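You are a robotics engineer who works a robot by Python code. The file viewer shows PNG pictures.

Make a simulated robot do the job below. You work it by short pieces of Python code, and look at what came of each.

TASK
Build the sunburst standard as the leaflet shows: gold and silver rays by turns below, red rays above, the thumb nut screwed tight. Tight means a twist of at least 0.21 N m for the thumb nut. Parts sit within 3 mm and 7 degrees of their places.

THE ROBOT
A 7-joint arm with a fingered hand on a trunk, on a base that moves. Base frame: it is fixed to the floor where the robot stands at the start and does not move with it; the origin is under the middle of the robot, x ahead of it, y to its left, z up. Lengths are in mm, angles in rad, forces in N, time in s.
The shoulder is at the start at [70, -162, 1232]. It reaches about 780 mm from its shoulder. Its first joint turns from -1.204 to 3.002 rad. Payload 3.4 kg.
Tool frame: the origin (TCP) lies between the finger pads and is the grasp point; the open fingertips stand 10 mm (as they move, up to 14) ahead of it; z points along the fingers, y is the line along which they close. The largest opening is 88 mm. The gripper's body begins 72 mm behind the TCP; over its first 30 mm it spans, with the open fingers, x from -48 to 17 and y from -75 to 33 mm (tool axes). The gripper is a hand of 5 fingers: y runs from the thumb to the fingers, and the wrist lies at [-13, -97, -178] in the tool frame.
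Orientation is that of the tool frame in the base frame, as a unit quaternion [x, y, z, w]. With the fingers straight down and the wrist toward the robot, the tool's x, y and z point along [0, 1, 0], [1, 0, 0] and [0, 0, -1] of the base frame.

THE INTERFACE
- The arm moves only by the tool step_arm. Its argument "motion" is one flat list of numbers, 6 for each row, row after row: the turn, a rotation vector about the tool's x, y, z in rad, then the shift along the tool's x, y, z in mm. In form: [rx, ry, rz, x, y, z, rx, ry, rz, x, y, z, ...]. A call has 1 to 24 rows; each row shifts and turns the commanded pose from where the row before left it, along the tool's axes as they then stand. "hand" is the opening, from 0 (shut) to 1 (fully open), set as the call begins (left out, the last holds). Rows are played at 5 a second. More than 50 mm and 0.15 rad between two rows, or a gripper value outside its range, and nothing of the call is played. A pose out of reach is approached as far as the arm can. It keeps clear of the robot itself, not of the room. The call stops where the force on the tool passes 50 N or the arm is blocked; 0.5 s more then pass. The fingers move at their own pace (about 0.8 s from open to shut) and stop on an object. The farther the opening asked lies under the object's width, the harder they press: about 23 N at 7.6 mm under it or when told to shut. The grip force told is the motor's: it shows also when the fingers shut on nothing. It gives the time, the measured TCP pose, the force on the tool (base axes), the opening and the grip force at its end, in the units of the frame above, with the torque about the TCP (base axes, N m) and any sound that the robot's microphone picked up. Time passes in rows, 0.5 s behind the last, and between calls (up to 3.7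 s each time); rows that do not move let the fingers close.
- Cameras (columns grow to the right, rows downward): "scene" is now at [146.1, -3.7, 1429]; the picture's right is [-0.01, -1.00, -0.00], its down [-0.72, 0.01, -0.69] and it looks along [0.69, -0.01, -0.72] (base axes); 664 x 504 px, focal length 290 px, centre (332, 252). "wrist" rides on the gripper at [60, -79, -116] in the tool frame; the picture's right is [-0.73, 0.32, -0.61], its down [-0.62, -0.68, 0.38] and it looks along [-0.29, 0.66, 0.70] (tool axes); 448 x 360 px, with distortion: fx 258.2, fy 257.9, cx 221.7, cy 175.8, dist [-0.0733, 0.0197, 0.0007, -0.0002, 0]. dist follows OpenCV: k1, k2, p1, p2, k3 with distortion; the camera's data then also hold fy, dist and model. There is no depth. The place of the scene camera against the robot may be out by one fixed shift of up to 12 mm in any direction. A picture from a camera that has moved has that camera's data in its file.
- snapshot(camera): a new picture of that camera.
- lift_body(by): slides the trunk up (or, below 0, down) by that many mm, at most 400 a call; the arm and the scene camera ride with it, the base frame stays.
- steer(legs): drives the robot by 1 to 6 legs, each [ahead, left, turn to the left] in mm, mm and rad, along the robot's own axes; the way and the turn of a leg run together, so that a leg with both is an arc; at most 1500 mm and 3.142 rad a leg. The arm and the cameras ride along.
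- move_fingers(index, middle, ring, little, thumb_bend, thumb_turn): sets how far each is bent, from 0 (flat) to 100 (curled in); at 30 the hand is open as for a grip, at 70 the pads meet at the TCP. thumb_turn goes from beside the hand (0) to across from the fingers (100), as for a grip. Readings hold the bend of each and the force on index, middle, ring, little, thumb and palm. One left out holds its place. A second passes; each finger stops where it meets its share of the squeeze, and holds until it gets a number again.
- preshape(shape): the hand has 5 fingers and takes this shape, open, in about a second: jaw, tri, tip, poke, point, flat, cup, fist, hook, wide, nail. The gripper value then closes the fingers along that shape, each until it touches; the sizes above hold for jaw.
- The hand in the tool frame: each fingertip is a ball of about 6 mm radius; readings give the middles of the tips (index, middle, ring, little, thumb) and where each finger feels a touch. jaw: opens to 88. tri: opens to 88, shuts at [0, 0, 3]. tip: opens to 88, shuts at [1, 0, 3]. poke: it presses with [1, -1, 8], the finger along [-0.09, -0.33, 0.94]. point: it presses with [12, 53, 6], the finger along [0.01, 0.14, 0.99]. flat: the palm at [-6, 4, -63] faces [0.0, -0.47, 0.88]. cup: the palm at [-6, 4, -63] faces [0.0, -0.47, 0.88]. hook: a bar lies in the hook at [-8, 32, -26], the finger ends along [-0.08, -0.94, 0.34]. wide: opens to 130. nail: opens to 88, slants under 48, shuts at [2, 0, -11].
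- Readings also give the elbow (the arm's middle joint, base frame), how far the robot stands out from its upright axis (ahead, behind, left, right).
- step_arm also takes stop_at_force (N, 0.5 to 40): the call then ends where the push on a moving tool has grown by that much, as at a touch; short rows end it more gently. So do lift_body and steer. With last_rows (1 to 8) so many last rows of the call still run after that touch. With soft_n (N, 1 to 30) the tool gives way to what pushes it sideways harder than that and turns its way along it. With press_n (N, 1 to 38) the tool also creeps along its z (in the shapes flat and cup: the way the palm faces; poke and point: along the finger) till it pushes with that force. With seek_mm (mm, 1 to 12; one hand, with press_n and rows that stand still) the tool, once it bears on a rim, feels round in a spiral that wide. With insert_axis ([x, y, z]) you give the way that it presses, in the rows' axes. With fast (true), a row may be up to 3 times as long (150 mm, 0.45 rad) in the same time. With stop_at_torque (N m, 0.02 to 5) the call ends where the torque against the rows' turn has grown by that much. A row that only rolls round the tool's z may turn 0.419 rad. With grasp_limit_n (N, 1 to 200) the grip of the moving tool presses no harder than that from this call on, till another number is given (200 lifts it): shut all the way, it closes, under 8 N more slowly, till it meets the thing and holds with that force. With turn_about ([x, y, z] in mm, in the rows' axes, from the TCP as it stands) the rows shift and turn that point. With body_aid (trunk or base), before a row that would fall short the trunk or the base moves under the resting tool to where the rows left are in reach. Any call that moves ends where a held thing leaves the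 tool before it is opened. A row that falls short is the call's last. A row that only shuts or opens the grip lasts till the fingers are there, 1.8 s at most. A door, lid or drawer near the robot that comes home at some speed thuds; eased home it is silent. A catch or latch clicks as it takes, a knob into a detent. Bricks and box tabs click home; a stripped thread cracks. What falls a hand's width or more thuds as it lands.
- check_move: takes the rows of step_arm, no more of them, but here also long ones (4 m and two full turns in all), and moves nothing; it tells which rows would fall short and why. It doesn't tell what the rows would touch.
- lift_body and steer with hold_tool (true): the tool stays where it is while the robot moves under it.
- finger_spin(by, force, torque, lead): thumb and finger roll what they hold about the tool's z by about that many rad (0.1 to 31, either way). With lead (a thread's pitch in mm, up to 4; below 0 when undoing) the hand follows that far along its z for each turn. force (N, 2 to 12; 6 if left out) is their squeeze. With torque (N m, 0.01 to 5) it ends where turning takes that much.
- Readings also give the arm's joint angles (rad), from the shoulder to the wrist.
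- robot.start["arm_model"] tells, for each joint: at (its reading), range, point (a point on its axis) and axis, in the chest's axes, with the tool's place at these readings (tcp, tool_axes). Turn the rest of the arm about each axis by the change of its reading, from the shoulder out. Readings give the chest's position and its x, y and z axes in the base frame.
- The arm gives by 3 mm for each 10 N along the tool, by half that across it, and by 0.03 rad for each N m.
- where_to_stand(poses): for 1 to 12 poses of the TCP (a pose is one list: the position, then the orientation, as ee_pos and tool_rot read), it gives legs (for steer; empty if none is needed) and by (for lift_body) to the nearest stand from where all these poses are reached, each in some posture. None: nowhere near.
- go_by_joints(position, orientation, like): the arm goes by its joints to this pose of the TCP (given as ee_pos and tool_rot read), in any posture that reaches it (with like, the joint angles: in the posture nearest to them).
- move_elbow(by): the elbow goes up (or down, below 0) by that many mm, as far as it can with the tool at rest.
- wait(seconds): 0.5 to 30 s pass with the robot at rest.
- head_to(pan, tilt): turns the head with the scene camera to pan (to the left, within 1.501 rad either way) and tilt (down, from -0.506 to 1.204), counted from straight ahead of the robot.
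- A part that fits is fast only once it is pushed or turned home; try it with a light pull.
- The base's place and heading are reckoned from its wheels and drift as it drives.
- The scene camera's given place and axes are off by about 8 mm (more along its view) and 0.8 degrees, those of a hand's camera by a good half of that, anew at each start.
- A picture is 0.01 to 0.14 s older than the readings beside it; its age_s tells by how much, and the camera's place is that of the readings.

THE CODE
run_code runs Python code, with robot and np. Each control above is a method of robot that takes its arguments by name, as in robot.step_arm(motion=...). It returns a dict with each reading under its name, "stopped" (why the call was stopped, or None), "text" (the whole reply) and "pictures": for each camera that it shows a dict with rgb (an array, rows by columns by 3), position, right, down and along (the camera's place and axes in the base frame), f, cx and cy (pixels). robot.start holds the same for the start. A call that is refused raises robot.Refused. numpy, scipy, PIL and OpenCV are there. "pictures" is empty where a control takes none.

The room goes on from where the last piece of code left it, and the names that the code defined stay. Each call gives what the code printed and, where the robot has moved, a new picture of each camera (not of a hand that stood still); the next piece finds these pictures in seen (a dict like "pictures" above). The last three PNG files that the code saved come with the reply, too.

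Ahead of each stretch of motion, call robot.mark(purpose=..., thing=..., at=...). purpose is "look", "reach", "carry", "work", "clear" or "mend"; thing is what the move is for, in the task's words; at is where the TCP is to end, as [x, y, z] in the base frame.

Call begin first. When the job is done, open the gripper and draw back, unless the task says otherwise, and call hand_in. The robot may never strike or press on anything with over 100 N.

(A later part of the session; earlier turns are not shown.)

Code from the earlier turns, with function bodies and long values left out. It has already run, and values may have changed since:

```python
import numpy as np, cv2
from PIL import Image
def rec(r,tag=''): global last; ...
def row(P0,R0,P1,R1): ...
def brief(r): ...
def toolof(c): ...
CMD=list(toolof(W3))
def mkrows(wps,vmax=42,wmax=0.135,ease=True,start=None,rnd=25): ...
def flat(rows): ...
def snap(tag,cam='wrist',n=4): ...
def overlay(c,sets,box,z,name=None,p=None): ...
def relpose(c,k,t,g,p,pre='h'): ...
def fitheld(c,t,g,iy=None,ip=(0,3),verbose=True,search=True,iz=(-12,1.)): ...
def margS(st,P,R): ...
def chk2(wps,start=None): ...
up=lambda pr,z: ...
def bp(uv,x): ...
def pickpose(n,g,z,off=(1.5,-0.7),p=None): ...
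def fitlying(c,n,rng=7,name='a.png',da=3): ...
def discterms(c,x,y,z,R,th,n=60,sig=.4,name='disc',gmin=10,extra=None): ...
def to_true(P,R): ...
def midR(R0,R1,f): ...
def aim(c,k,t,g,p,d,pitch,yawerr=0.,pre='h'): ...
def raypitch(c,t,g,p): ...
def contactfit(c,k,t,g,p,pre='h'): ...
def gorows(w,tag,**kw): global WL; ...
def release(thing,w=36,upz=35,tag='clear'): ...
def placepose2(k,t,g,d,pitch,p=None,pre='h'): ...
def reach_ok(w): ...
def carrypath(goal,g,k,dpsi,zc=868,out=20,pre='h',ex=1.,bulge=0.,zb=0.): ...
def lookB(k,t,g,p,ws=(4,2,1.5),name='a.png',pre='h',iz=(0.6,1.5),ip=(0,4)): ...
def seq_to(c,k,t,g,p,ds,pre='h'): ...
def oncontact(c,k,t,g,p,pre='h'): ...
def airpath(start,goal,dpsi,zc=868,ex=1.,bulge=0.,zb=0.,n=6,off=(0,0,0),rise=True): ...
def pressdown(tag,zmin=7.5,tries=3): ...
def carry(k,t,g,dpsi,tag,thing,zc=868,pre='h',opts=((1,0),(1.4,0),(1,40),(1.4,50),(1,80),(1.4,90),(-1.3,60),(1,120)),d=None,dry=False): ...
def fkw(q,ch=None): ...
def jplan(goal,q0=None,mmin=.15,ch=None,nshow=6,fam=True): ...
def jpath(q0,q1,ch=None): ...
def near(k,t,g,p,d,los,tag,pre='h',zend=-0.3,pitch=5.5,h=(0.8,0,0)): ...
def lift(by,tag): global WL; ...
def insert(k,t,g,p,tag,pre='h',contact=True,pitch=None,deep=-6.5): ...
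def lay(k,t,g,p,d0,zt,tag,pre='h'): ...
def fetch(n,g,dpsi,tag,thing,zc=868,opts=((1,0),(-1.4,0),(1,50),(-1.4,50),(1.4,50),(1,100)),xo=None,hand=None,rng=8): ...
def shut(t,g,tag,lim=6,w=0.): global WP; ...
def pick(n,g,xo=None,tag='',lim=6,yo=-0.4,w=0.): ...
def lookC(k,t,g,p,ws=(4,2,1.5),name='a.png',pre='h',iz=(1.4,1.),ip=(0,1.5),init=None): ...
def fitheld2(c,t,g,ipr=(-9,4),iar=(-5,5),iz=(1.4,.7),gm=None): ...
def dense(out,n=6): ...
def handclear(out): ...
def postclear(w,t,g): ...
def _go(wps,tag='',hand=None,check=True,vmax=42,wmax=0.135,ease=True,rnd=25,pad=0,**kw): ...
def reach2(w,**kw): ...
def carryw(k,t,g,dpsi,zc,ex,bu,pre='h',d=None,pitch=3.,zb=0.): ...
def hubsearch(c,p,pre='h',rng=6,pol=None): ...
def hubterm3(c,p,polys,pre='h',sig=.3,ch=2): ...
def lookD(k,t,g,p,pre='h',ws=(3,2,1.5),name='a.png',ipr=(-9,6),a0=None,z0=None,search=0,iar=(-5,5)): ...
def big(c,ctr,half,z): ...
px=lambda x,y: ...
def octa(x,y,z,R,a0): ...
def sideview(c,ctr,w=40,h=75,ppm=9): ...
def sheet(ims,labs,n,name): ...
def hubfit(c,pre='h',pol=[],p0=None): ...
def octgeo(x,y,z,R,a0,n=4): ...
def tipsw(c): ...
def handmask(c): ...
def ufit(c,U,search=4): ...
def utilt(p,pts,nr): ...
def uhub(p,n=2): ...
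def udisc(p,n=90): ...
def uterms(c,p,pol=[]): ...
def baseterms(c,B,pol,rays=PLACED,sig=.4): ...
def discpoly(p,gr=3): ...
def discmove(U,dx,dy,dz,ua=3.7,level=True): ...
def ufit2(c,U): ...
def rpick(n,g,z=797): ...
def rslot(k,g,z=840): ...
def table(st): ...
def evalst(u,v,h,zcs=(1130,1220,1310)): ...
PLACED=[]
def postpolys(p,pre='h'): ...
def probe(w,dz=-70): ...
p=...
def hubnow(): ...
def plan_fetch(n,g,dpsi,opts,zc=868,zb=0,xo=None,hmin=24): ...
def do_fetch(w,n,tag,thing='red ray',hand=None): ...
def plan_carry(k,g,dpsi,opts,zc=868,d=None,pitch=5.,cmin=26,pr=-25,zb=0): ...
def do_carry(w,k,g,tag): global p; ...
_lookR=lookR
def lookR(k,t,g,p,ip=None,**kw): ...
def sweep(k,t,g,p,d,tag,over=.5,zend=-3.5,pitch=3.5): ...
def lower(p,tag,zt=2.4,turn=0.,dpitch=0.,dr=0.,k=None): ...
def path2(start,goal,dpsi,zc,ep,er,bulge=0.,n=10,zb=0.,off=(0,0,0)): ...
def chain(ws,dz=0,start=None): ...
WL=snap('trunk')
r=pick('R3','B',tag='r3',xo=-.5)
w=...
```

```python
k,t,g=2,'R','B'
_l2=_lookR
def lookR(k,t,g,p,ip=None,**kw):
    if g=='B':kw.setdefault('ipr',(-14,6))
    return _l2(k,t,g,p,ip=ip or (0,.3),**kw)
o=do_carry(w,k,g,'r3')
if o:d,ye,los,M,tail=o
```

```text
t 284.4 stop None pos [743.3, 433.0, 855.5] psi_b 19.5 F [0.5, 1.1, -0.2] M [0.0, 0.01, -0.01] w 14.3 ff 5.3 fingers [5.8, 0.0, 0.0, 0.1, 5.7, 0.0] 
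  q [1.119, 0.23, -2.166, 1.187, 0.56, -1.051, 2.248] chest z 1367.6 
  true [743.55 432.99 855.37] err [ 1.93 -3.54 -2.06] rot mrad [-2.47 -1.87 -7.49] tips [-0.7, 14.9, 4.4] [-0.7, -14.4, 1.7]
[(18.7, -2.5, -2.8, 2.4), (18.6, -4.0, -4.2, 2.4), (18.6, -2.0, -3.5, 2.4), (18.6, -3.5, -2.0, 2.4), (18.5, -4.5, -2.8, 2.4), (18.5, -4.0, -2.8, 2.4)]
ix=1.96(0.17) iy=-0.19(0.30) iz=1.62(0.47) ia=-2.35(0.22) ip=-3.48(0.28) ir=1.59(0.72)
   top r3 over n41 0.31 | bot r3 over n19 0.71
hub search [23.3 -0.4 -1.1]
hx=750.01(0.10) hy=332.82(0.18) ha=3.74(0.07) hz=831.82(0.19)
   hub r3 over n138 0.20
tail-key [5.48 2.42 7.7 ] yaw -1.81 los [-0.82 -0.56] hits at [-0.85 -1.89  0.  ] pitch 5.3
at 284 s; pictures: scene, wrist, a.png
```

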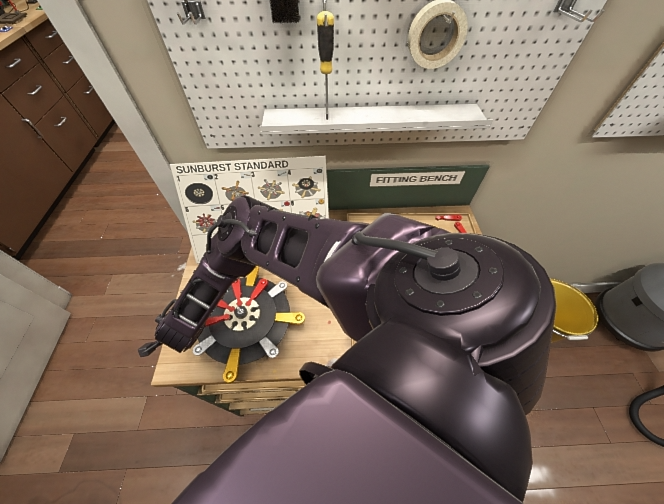

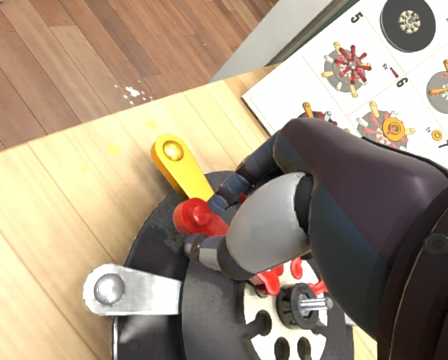

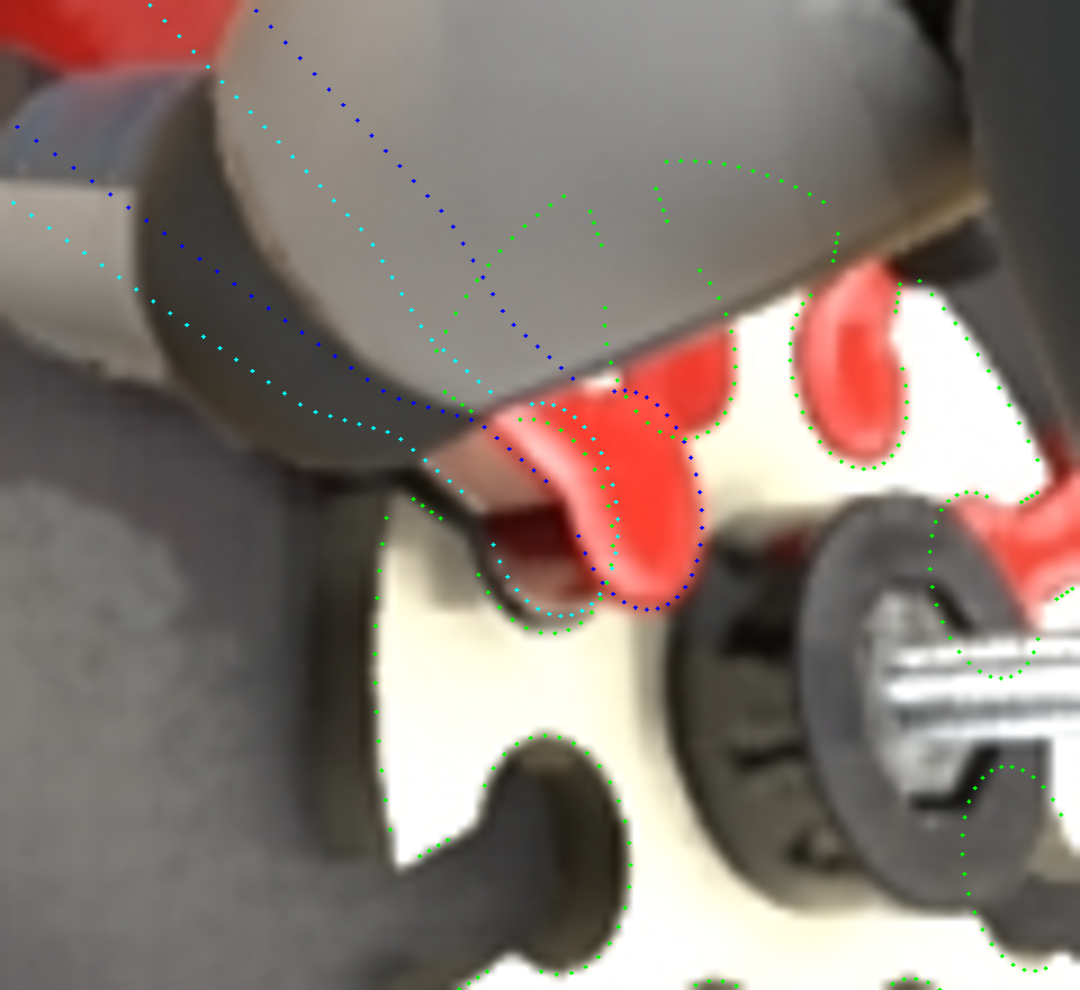

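```python
r=near(k,t,g,p,d,los,'r3',h=(0.2,0,0),zend=0.6,pitch=5)
d,ye,los,M,tail=lookR(k,t,g,p,search=3)
```

```text
t 285.6 stop None pos [744.2, 427.6, 847.5] psi_b 21.2 F [-0.6, 0.8, 0.0] M [0.02, -0.03, 0.02] w 14.3 ff 6.9 fingers [5.8, 0.0, 0.0, 0.0, 5.8, 0.1] 
  q [1.08, 0.251, -2.128, 1.176, 0.508, -1.031, 2.215] chest z 1369.6 
  true [742.65 428.05 847.33] tips [-0.7, 14.9, 4.4] [-0.7, -14.4, 1.7]
  err [ 0.7  -3.82 -2.71]
[(19.5, -3.0, -4.2, 2.0), (19.5, -3.0, -3.5, 2.0), (19.3, -3.5, -2.8, 2.8), (19.3, -3.5, -2.8, 2.0), (19.2, -3.5, -3.5, 2.0), (19.2, -3.5, -3.5, 2.8)]
ix=2.02(0.16) iy=-0.25(0.30) iz=1.43(0.48) ia=-2.45(0.23) ip=-3.55(0.29) ir=1.23(0.71)
   top r3 near n42 0.44 | bot r3 near n19 0.59
hub search [23.1 -1.6  0.5]
hx=749.44(0.10) hy=332.61(0.17) ha=3.85(0.07) hz=830.24(0.18)
   hub r3 near n123 0.18
tail-key [0.84 1.25 1.21] yaw -0.32 los [-0.8  -0.58] hits at [-0.13  0.54  0.  ] pitch 5.4
at 286 s; pictures: scene, wrist, a.png
```

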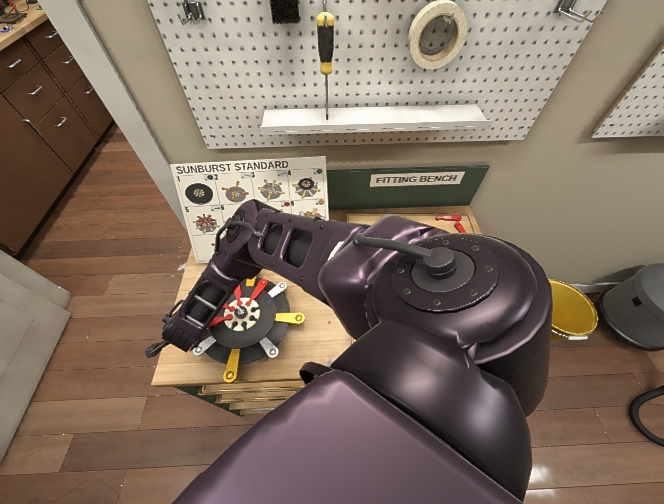

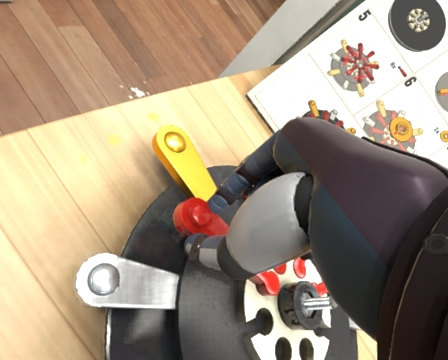

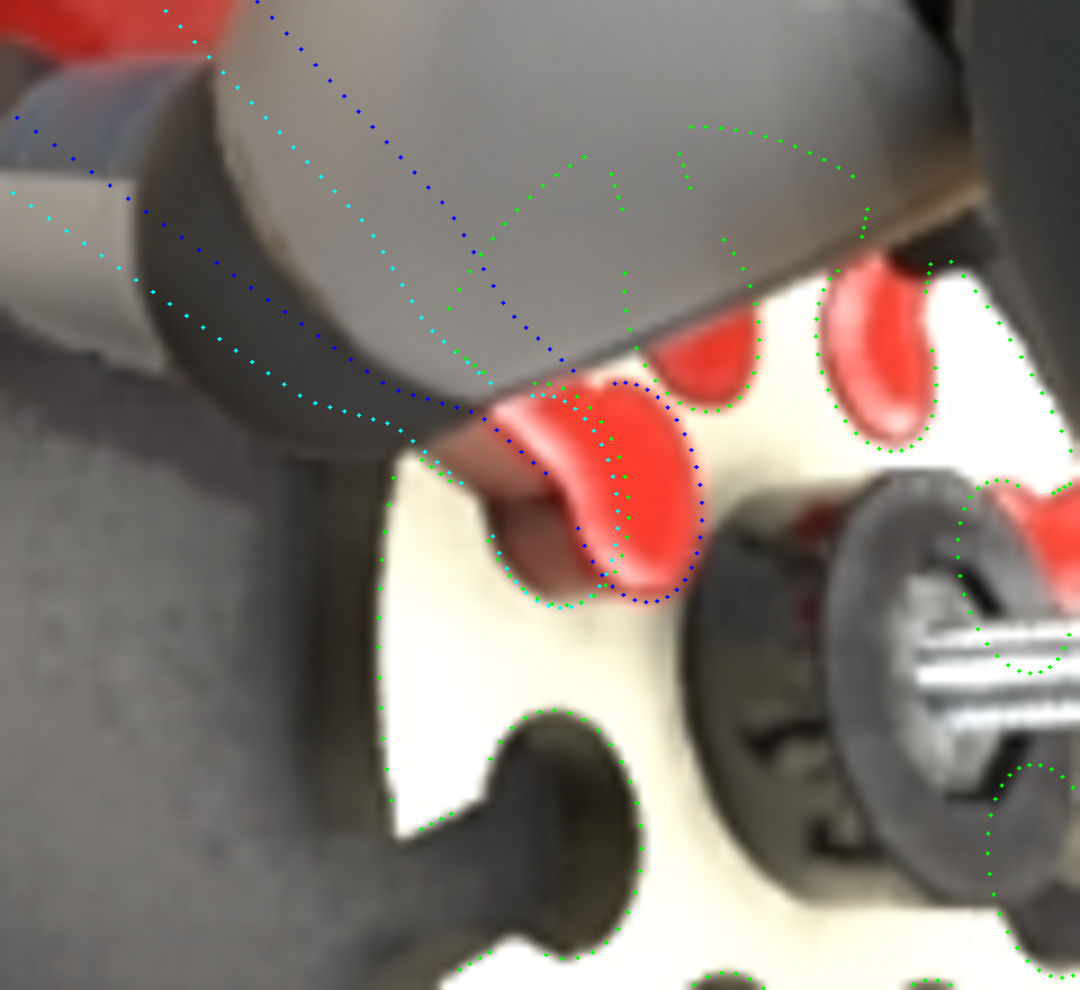

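```python
ds=[[.5,.7,.6,5],[.15,.25,-.1,5],[-.1,-.1,-.9,5],[-.1,-.15,-2.1,4.7],[0,0,-3.8,4.3]]
r=gorows(seq_to(WL,k,t,g,p,ds),'r3 in')
d,ye,los,M,tail=lookR(k,t,g,p,search=3)
```

```text
t 286.9 stop None pos [744.7, 426.6, 841.9] psi_b 21.8 F [0.9, -0.8, 0.0] M [-0.03, -0.02, -0.04] w 14.3 ff 6.3 fingers [5.7, 0.0, 0.1, 0.0, 5.8, 0.0] 
  q [1.068, 0.23, -2.133, 1.131, 0.522, -1.023, 2.182] chest z 1369.5 
  true [743.8  427.42 841.88] tips [-0.7, 14.9, 4.4] [-0.7, -14.4, 1.7]
  err [ 0.92 -3.98 -1.88]
[(19.2, -4.5, 1.8, 2.8), (19.1, -4.0, 1.0, 2.8), (18.8, -3.0, 0.2, 2.8), (18.8, -3.5, 0.2, 2.8), (18.7, -5.0, 1.8, 2.8), (18.6, -4.5, 1.0, 2.8)]
ix=2.20(0.16) iy=-0.08(0.30) iz=1.88(0.48) ia=-2.71(0.25) ip=1.13(0.32) ir=0.26(0.78)
   top r3 in n37 0.32 | bot r3 in n16 0.45
hub search [23.1 -0.2 -0.9]
hx=749.33(0.11) hy=332.19(0.20) ha=3.74(0.08) hz=831.05(0.19)
   hub r3 in n118 0.19
tail-key [-0.47 -0.62  1.59] yaw 0.10 los [-0.88 -0.63] hits at [-1.87 -1.62  0.  ] pitch -0.7
at 287 s; pictures: scene, wrist, a.png
```

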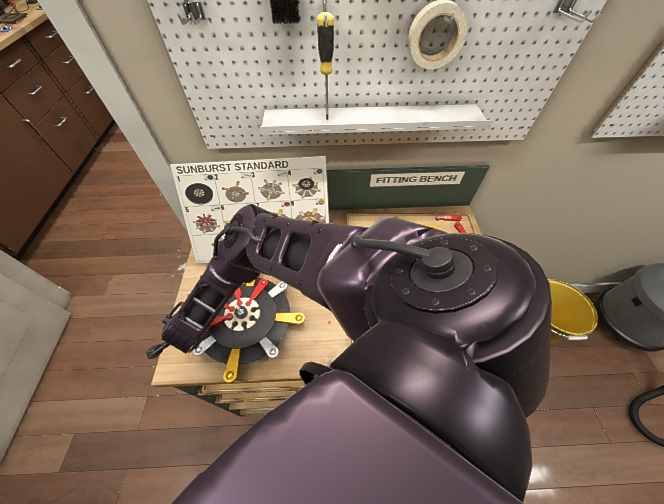

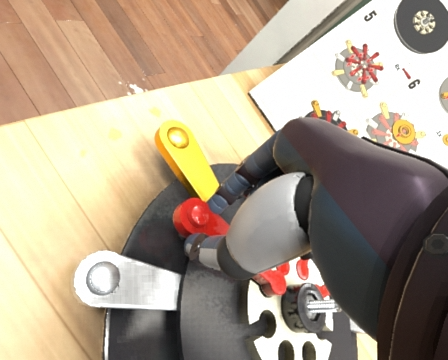

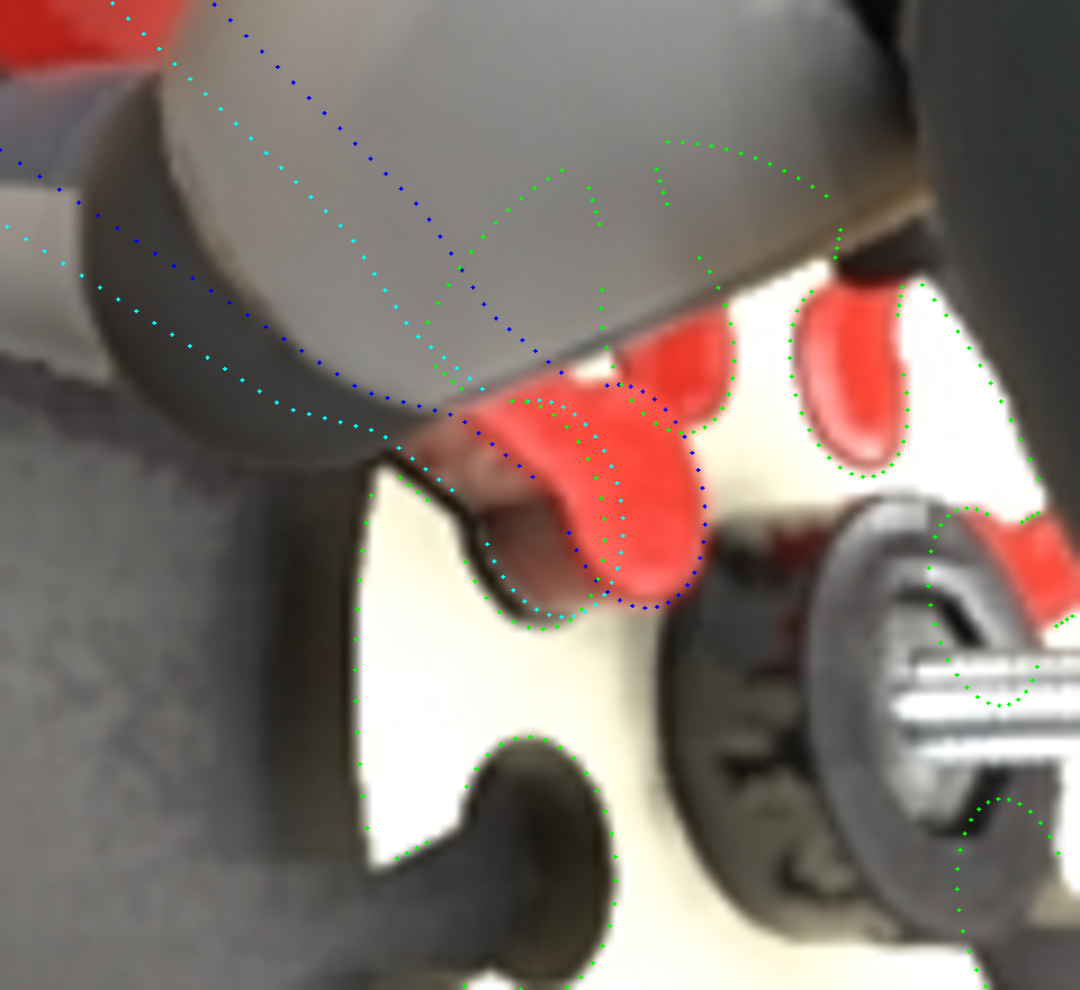

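```python
q=oncontact(WL,k,t,g,p);dq=relpose(WL,k,t,g,q)[0]
r=sweep(k,t,g,q,dq,'r3',over=.3,zend=-3.5,pitch=3.)
d,ye,los,M,tail=lookR(k,t,g,p,search=3,ipr=(-6,9))
```

```text
on contact [-1.71 -1.5   0.18]
t 288.3 stop None pos [742.6, 428.2, 840.6] psi_b 21.8 F [0.2, -0.6, -1.4] M [0.0, 0.02, 0.01] w 14.3 ff 5.9 fingers [6.0, 0.1, 0.1, 0.0, 5.9, 0.1] 
  q [1.059, 0.264, -2.119, 1.173, 0.454, -1.002, 2.25] chest z 1369.5 
  true [742.65 428.84 842.04] tips [-0.7, 14.9, 4.4] [-0.7, -14.4, 1.7]
  err [ 1.23 -3.44 -2.21]
[(19.0, -2.0, 0.8, 2.2), (18.8, 0.0, -0.8, 2.2), (18.7, -1.0, 0.0, 2.2), (18.7, 0.5, -0.8, 2.2), (18.6, 0.5, -1.5, 2.2), (18.6, -0.5, -0.8, 2.2)]
ix=2.06(0.16) iy=-0.17(0.30) iz=1.47(0.47) ia=-1.34(0.24) ip=-0.19(0.30) ir=1.17(0.78)
   top r3 sweep n39 0.42 | bot r3 sweep n12 0.67
hub search [23.2  1.2  1.2]
hx=750.31(0.10) hy=332.78(0.16) ha=3.49(0.07) hz=830.63(0.17)
   hub r3 sweep n123 0.20
tail-key [ 1.31  0.25 -2.94] yaw 1.71 los [-0.76 -0.6 ] hits at [3.55 2.02 0.  ] pitch 4.1
at 288 s; pictures: scene, wrist, a.png
```

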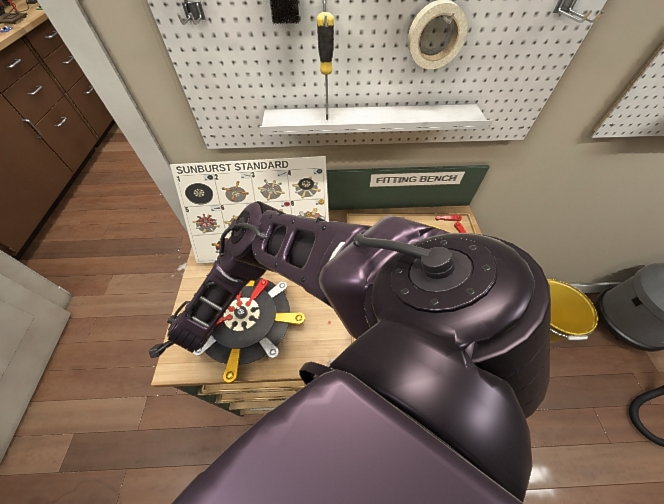

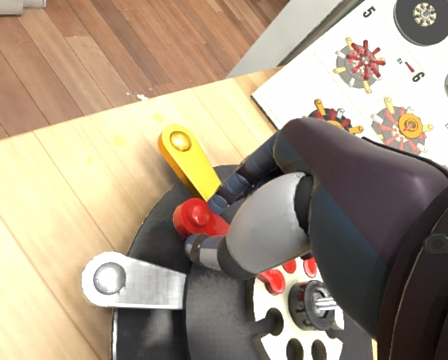

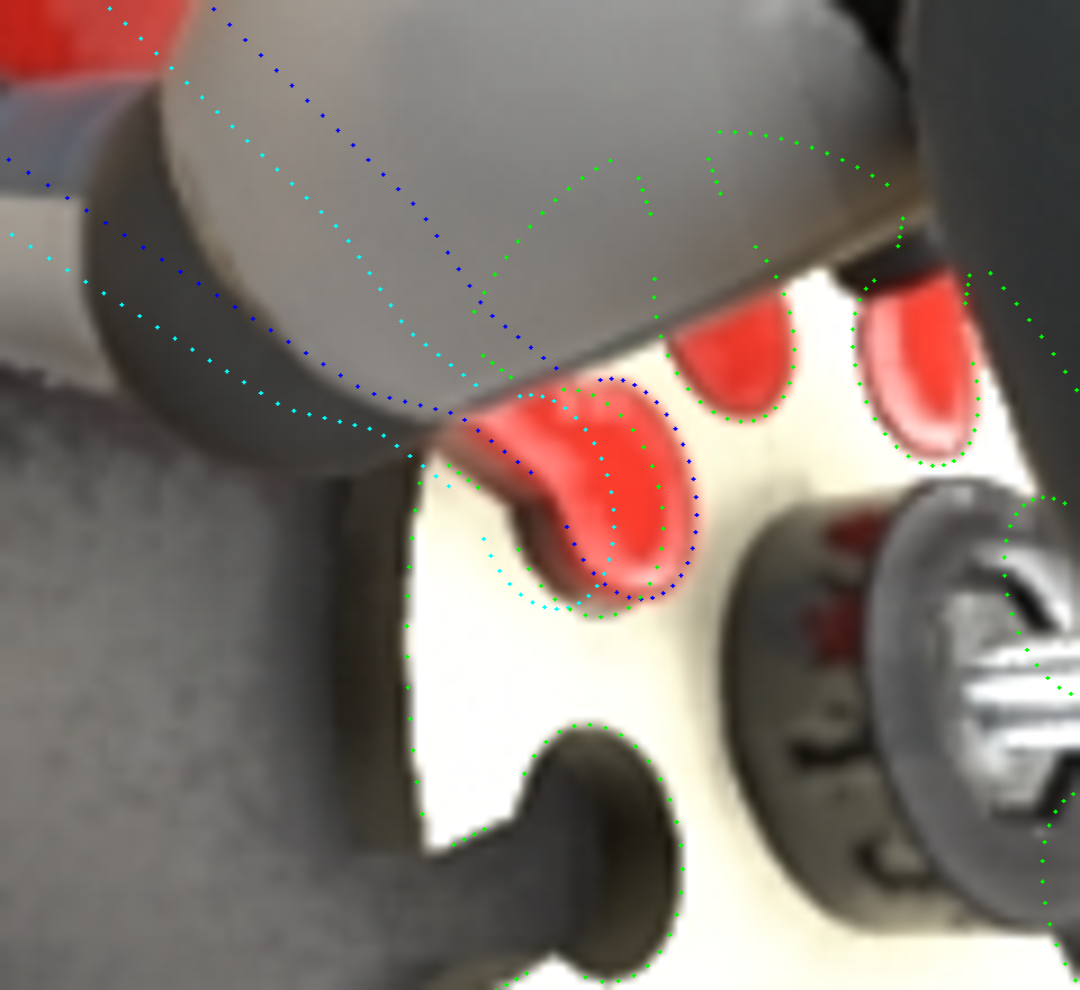

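```python
r=lower(p,'r3',turn=-.5,dpitch=-3.8,zt=2.4)
d,ye,los,M,tail=lookR(k,t,g,p,search=3,ipr=(-6,9))
```

```text
t 289.9 stop None pos [744.2, 429.2, 833.0] psi_b 21.4 F [1.5, 0.4, 1.0] M [-0.01, -0.02, -0.02] w 14.3 ff 5.7 fingers [6.0, 0.1, 0.1, 0.1, 5.9, 0.2] 
  q [1.023, 0.218, -2.084, 1.08, 0.497, -1.025, 2.154] chest z 1369.2 
  true [741.68 429.42 832.34] tips [-0.7, 14.9, 4.4] [-0.7, -14.4, 1.7]
  err [-0.58 -2.91 -2.9 ]
[[0.4, 10.9, 3.9], None, None, None, [0.0, -10.2, 1.5]]
[(18.3, -3.0, 8.2, 2.9), (18.2, -3.0, 6.8, 2.9), (18.2, -3.0, 7.5, 2.9), (18.1, -2.5, 3.0, 2.9), (18.0, -3.0, 3.0, 2.9), (18.0, -2.5, 7.5, 2.9)]
ix=2.40(0.17) iy=0.20(0.31) iz=1.70(0.50) ia=-1.84(0.29) ip=7.39(0.41) ir=1.40(0.81)
   top r3 lay n32 0.69 | bot r3 lay n16 0.18
hub search [23.  -1.6 -0.2]
hx=748.55(0.11) hy=333.98(0.20) ha=3.67(0.08) hz=830.91(0.17)
   hub r3 lay n114 0.24
tail-key [-0.36  0.27 -0.11] yaw 0.48 los [-0.94 -0.67] hits at [-0.26  0.34  0.  ] pitch -7.1
at 290 s; pictures: scene, wrist, a.png
```

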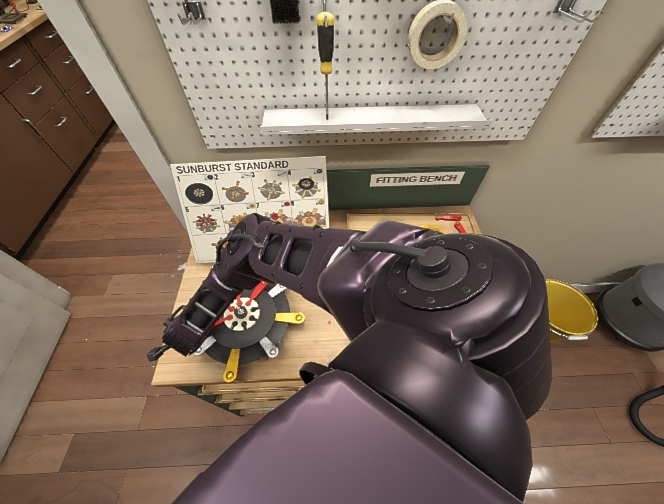

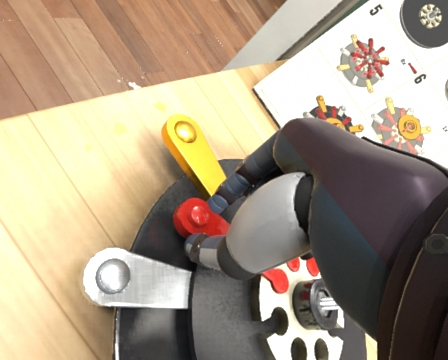

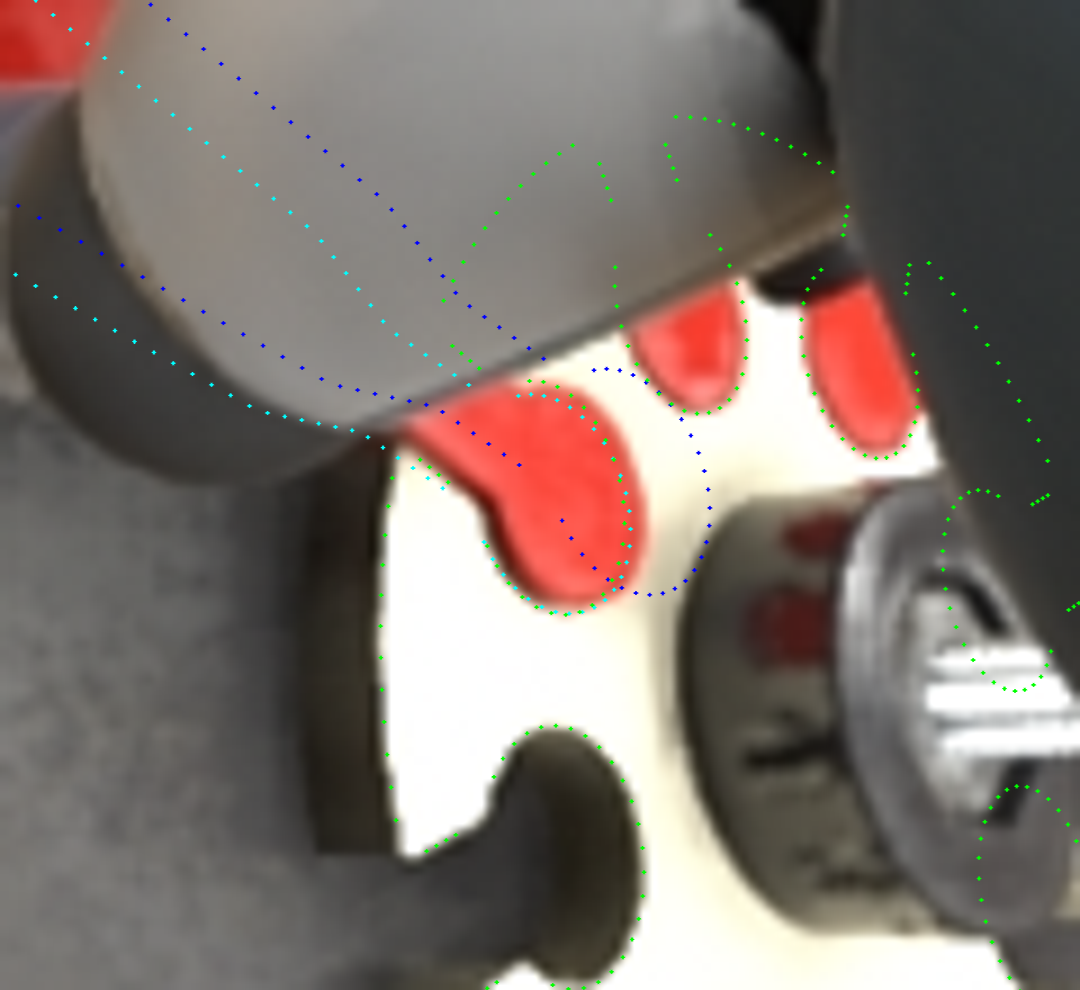

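```python
r=release('red ray',w=33.5,upz=40,tag='r3 clear');PLACED.append((2,'R'))
hubnow();Image.fromarray(overlay(WL,[],(140,170,370,360),5)).save('b.png')
CMD[:]=toolof(WL);a=pickpose('R4','B',821,(-.5,-.4))
def path3(a,dpsi,ex,bu,zh=912,zc=860):
    """leave over the stud, then sink towards the tray"""
    w=airpath(CMD,a,dpsi,zc=zh+20,ex=ex,bulge=bu)
    return [(np.array([P[0],P[1],min(P[2],zh,zc+max(0,P[1]-a[0][1])*.12)]) if i<len(w)-1 else P,R) for i,(P,R) in enumerate(w)]
for ex,bu in ((1,50),(-1.4,50),(-1.4,80),(1,80),(1,0)):
    w=path3(a,-.63*np.pi,ex,bu);rows,out=mkrows(w,48,.149);print(ex,bu,handclear(out),reach2(w+[up(a,-25)]))
```

```text
t 292.2 stop None pos [741.8, 428.3, 872.1] psi_b 21.3 F [1.0, -0.3, -0.4] M [0.0, 0.01, -0.01] w 33.5 ff 0.0 fingers [0.1, 0.0, 0.0, 0.0, 0.1, 0.0] 
  q [1.108, 0.291, -2.053, 1.278, 0.522, -1.14, 2.138] chest z 1369.2 
  true [741.75 428.75 872.46] tips [0.3, 22.9, 2.8] [-0.5, -23.8, 3.1]
  err [-0.5  -3.58 -2.78]
hub search [23.5 -1.2 -1.2]
hx=749.70(0.10) hy=332.70(0.17) ha=3.55(0.07) hz=830.57(0.20)
   hub r3 clear n151 0.25
1 50 30 (19, 'every row is in reach')
-1.4 50 29 (20, 'every row is in reach')
-1.4 80 31 (20, 'every row is in reach')
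1 80 34 (19, 'every row is in reach')
1 0 32 (19, "would fall short: row 9, 10, 11, 12 (row 9: the arm would meet the robot's body; short by 29.0 mm and 0.07 rad; another posture of the arm reaches the last pose; with body_aid the robot looks for a place from which the rows are in reach)")
at 292 s; pictures: scene, wrist, b.png
```

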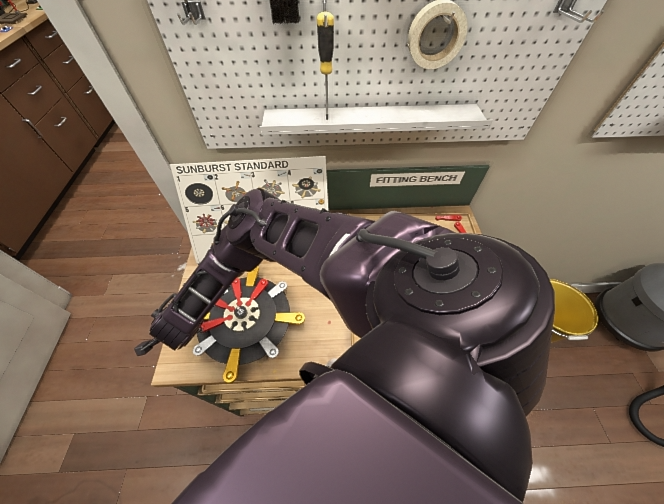

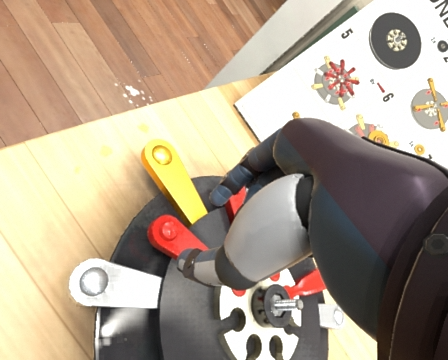

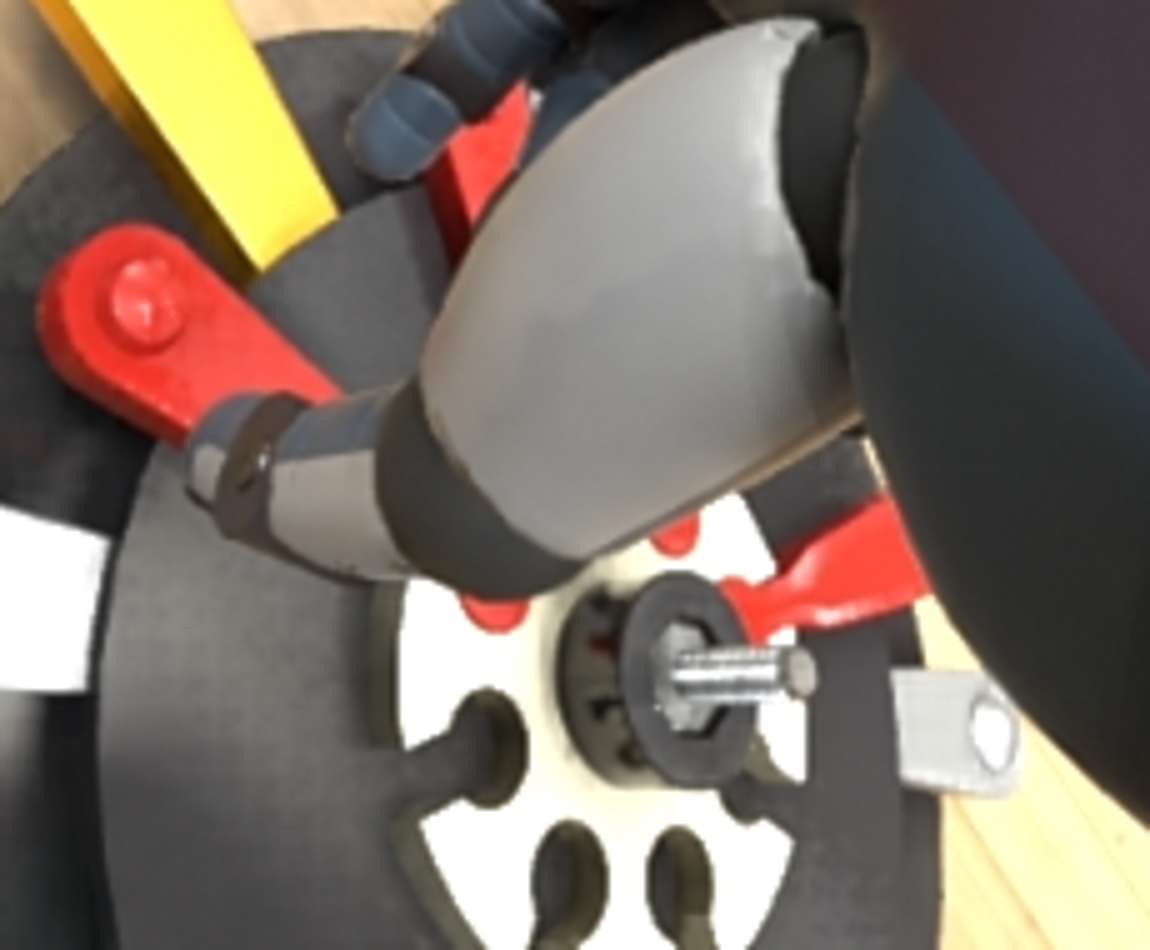

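```python
w=path3(a,-.63*np.pi,1,60);r=do_fetch(w,'R4','r4')
```

```text
t 297.4 stop None pos [559.1, -260.5, 818.7] psi_b -93.3 F [-0.1, 0.0, 0.0] M [-0.01, -0.02, -0.01] w 33.5 ff 0.1 fingers [0.1, 0.1, 0.1, 0.1, 0.0, 0.0] 
  q [-0.885, 1.061, -0.288, 1.347, 0.679, -0.906, 2.843] chest z 1371.4 
  true [ 559.77 -256.04  820.07] err [ 3.49  4.48 -0.93] rot mrad [ 2.94  0.62 -0.02] tips [0.3, 22.9, 2.8] [-0.5, -23.8, 3.1]
R4x=492.98(0.12) R4y=-238.17(0.23) R4a=-18.09(0.22)
   R4 r4 hover n47 0.43 | R4b r4 hover n17 0.16
moved by 0.5 0.4 0.6
at 297 s; pictures: scene, wrist, a.png
```

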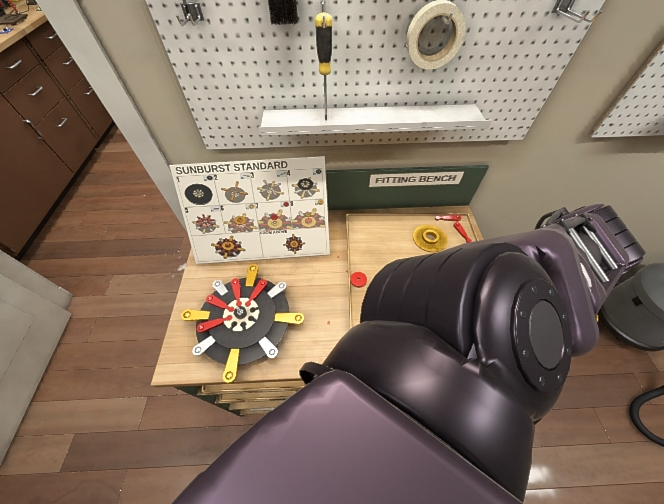

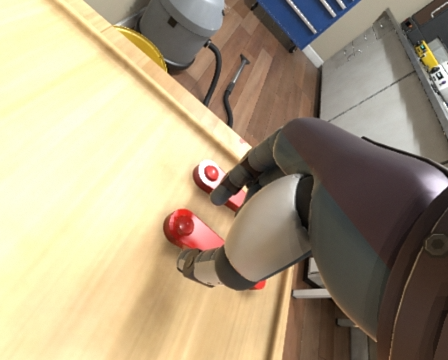

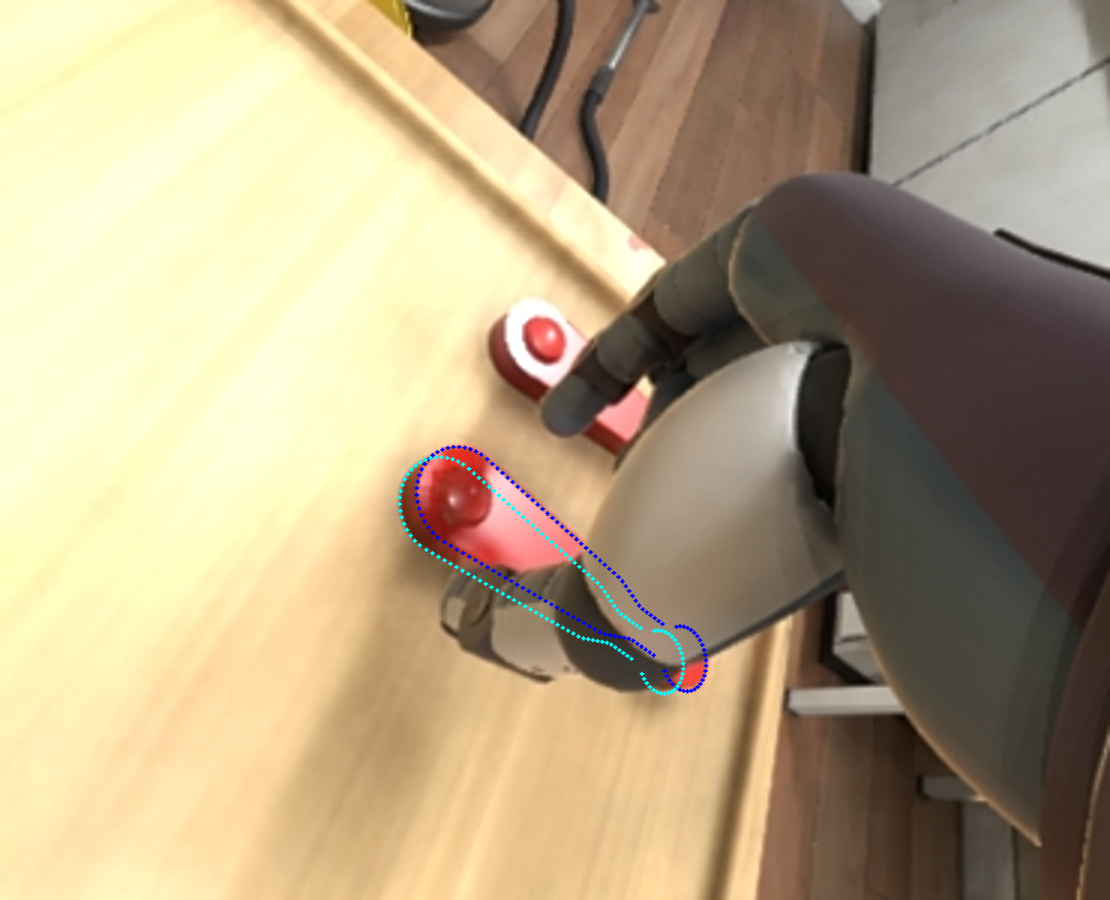

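```python
r=pick('R4','B',tag='r4',xo=-1.)
if r:
    fitheld(WL,'R','B',search=False,iz=(1.3,.5),ip=(0,.6))
    for zc in (880,915):
        w=plan_carry(3,'B',.88*np.pi,((1,40),(1.4,40),(1,70),(1.4,70),(1.7,90),(1,0)),zc=zc,d=(8,3,15),pitch=2.)
        if w:break
```

```text
t 298.5 stop None pos [555.4, -263.5, 798.0] psi_b -93.0 F [0.5, -0.3, -0.2] M [-0.01, 0.0, -0.01] w 33.5 ff 0.1 fingers [0.0, 0.0, 0.0, 0.0, 0.0, 0.1] 
  q [-0.777, 0.981, -0.332, 1.22, 0.642, -0.888, 2.773] chest z 1371.4 
  true [ 556.04 -258.76  797.86] tips [0.3, 22.9, 2.8] [-0.5, -23.8, 3.1]
  err [2.04 5.4  0.23]
t 299.5 stop None pos [554.8, -263.8, 796.4] psi_b -93.0 F [-0.2, 0.6, 4.9] M [0.06, -0.01, -0.01] w 33.7 ff 0.0 fingers [1.7, 0.0, 0.0, 0.0, 3.5, 0.1] 
  q [-0.77, 0.974, -0.333, 1.206, 0.642, -0.883, 2.765] chest z 1370.5 
  true [ 557.07 -260.18  796.49] tips [0.3, 22.9, 2.8] [-0.5, -23.8, 3.1]
[[1.4, 24.8, 9.7], None, None, None, [3.1, -26.8, 9.8]] [0.29, 0.44, 2.18]
t 300.9 stop None pos [554.4, -263.7, 796.6] psi_b -93.0 F [-0.9, -1.3, 2.3] M [-0.01, 0.01, -0.02] w 16.7 ff 5.6 fingers [7.1, 0.0, 0.0, 0.1, 7.0, 0.1] 
  q [-0.773, 0.976, -0.333, 1.213, 0.639, -0.887, 2.77] chest z 1370.3 
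  true [ 556.67 -260.13  796.68] tips [-1.0, 12.6, 2.6] [-0.5, -17.7, 3.0]
[[1.8, 9.9, 3.7], None, None, None, [2.1, -13.5, 3.9]] [63.0, 95.0, 97.0, 98.0, 61.0, 100.0]
ix=0.94(0.16) iy=-2.39(0.31) iz=0.27(0.48) ia=1.83(0.21) ip=-1.09(0.29) ir=-0.46(0.81)
   top r4 shut n35 0.16 | bot r4 shut n18 0.20
ix=0.81(0.13) iy=-2.01(0.23) iz=0.90(0.35) ia=1.62(0.18) ip=-0.69(0.22) ir=-0.45(0.85)
   top r4 shut n34 0.17 | bot r4 shut n17 0.18
1 40 23 39 every row is in reach
at 301 s; pictures: scene, wrist, a.png
```

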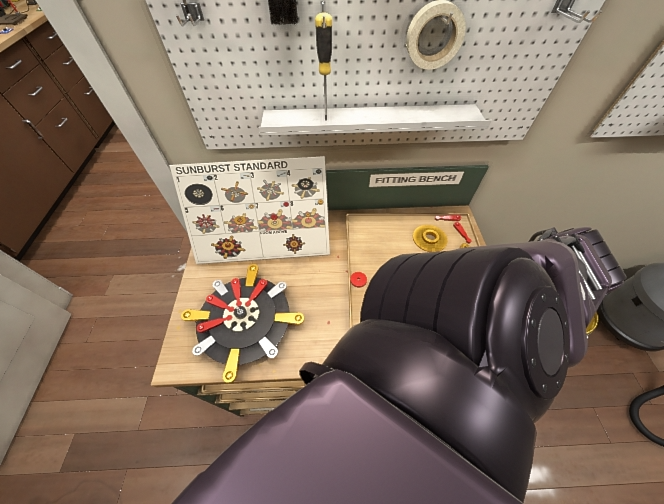

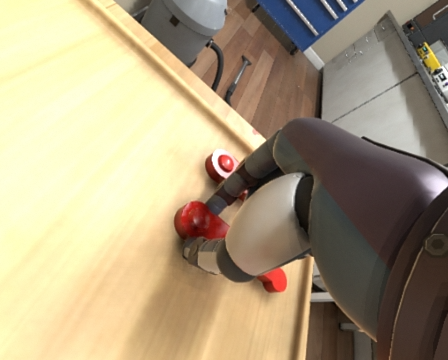

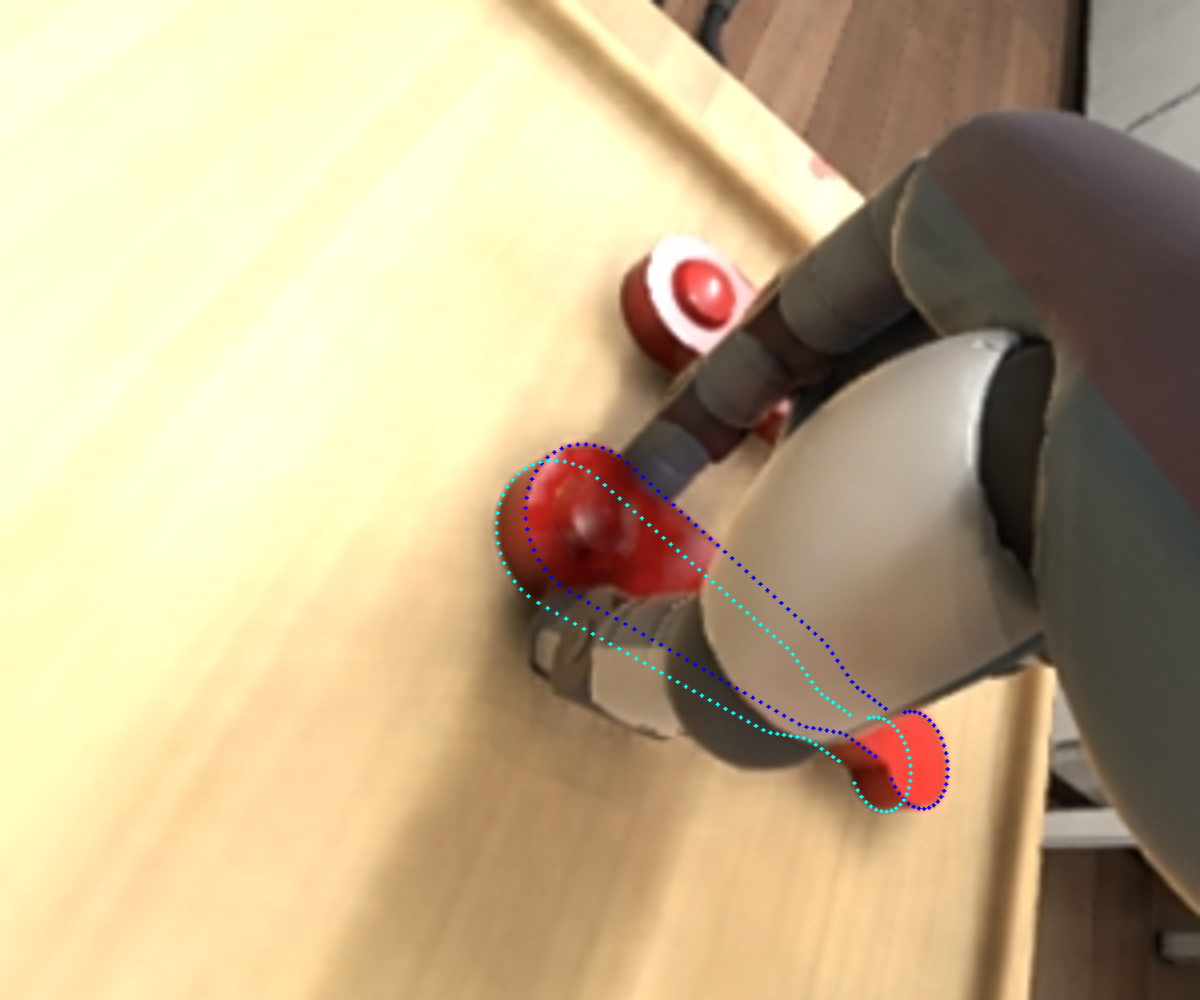

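```python
k,t,g=3,'R','B'
o=do_carry(w,k,g,'r4')
if o:d,ye,los,M,tail=o
```

```text
t 307.5 stop None pos [669.8, 398.3, 858.3] psi_b 62.0 F [-0.3, -0.2, 0.1] M [0.04, -0.02, -0.04] w 17.3 ff 6.1 fingers [6.0, 0.0, 0.0, 0.0, 6.0, 0.0] 
  q [0.136, 0.328, -0.644, 1.592, 0.038, -0.925, 0.552] chest z 1370.1 
  true [670.4  398.25 857.22] err [-1.89 -3.3   0.31] rot mrad [-3.55 -4.67 -1.84] tips [-1.0, 12.6, 2.6] [0.1, -15.5, 2.0]
[(19.6, -0.5, -4.2, 1.6), (19.5, 0.5, -4.2, 1.6), (19.5, -0.5, -3.5, 1.6), (19.5, -1.0, -4.2, 1.6), (19.5, -1.0, -3.5, 1.6), (19.5, 0.0, -4.2, 1.6)]
ix=1.05(0.17) iy=-1.13(0.30) iz=1.53(0.47) ia=-0.35(0.21) ip=-4.14(0.26) ir=0.95(0.71)
   top r4 over n38 0.29 | bot r4 over n18 0.32
hub search [23.4 -0.4  0.3]
hx=751.68(0.21) hy=333.40(0.09) ha=3.53(0.07) hz=830.83(0.20)
   hub r4 over n150 0.26
tail-key [ 8.03  8.85 10.74] yaw -2.06 los [-0.87 -0.54] hits at [-1.3   3.08  0.  ] pitch 5.1
at 308 s; pictures: scene, wrist, a.png
```

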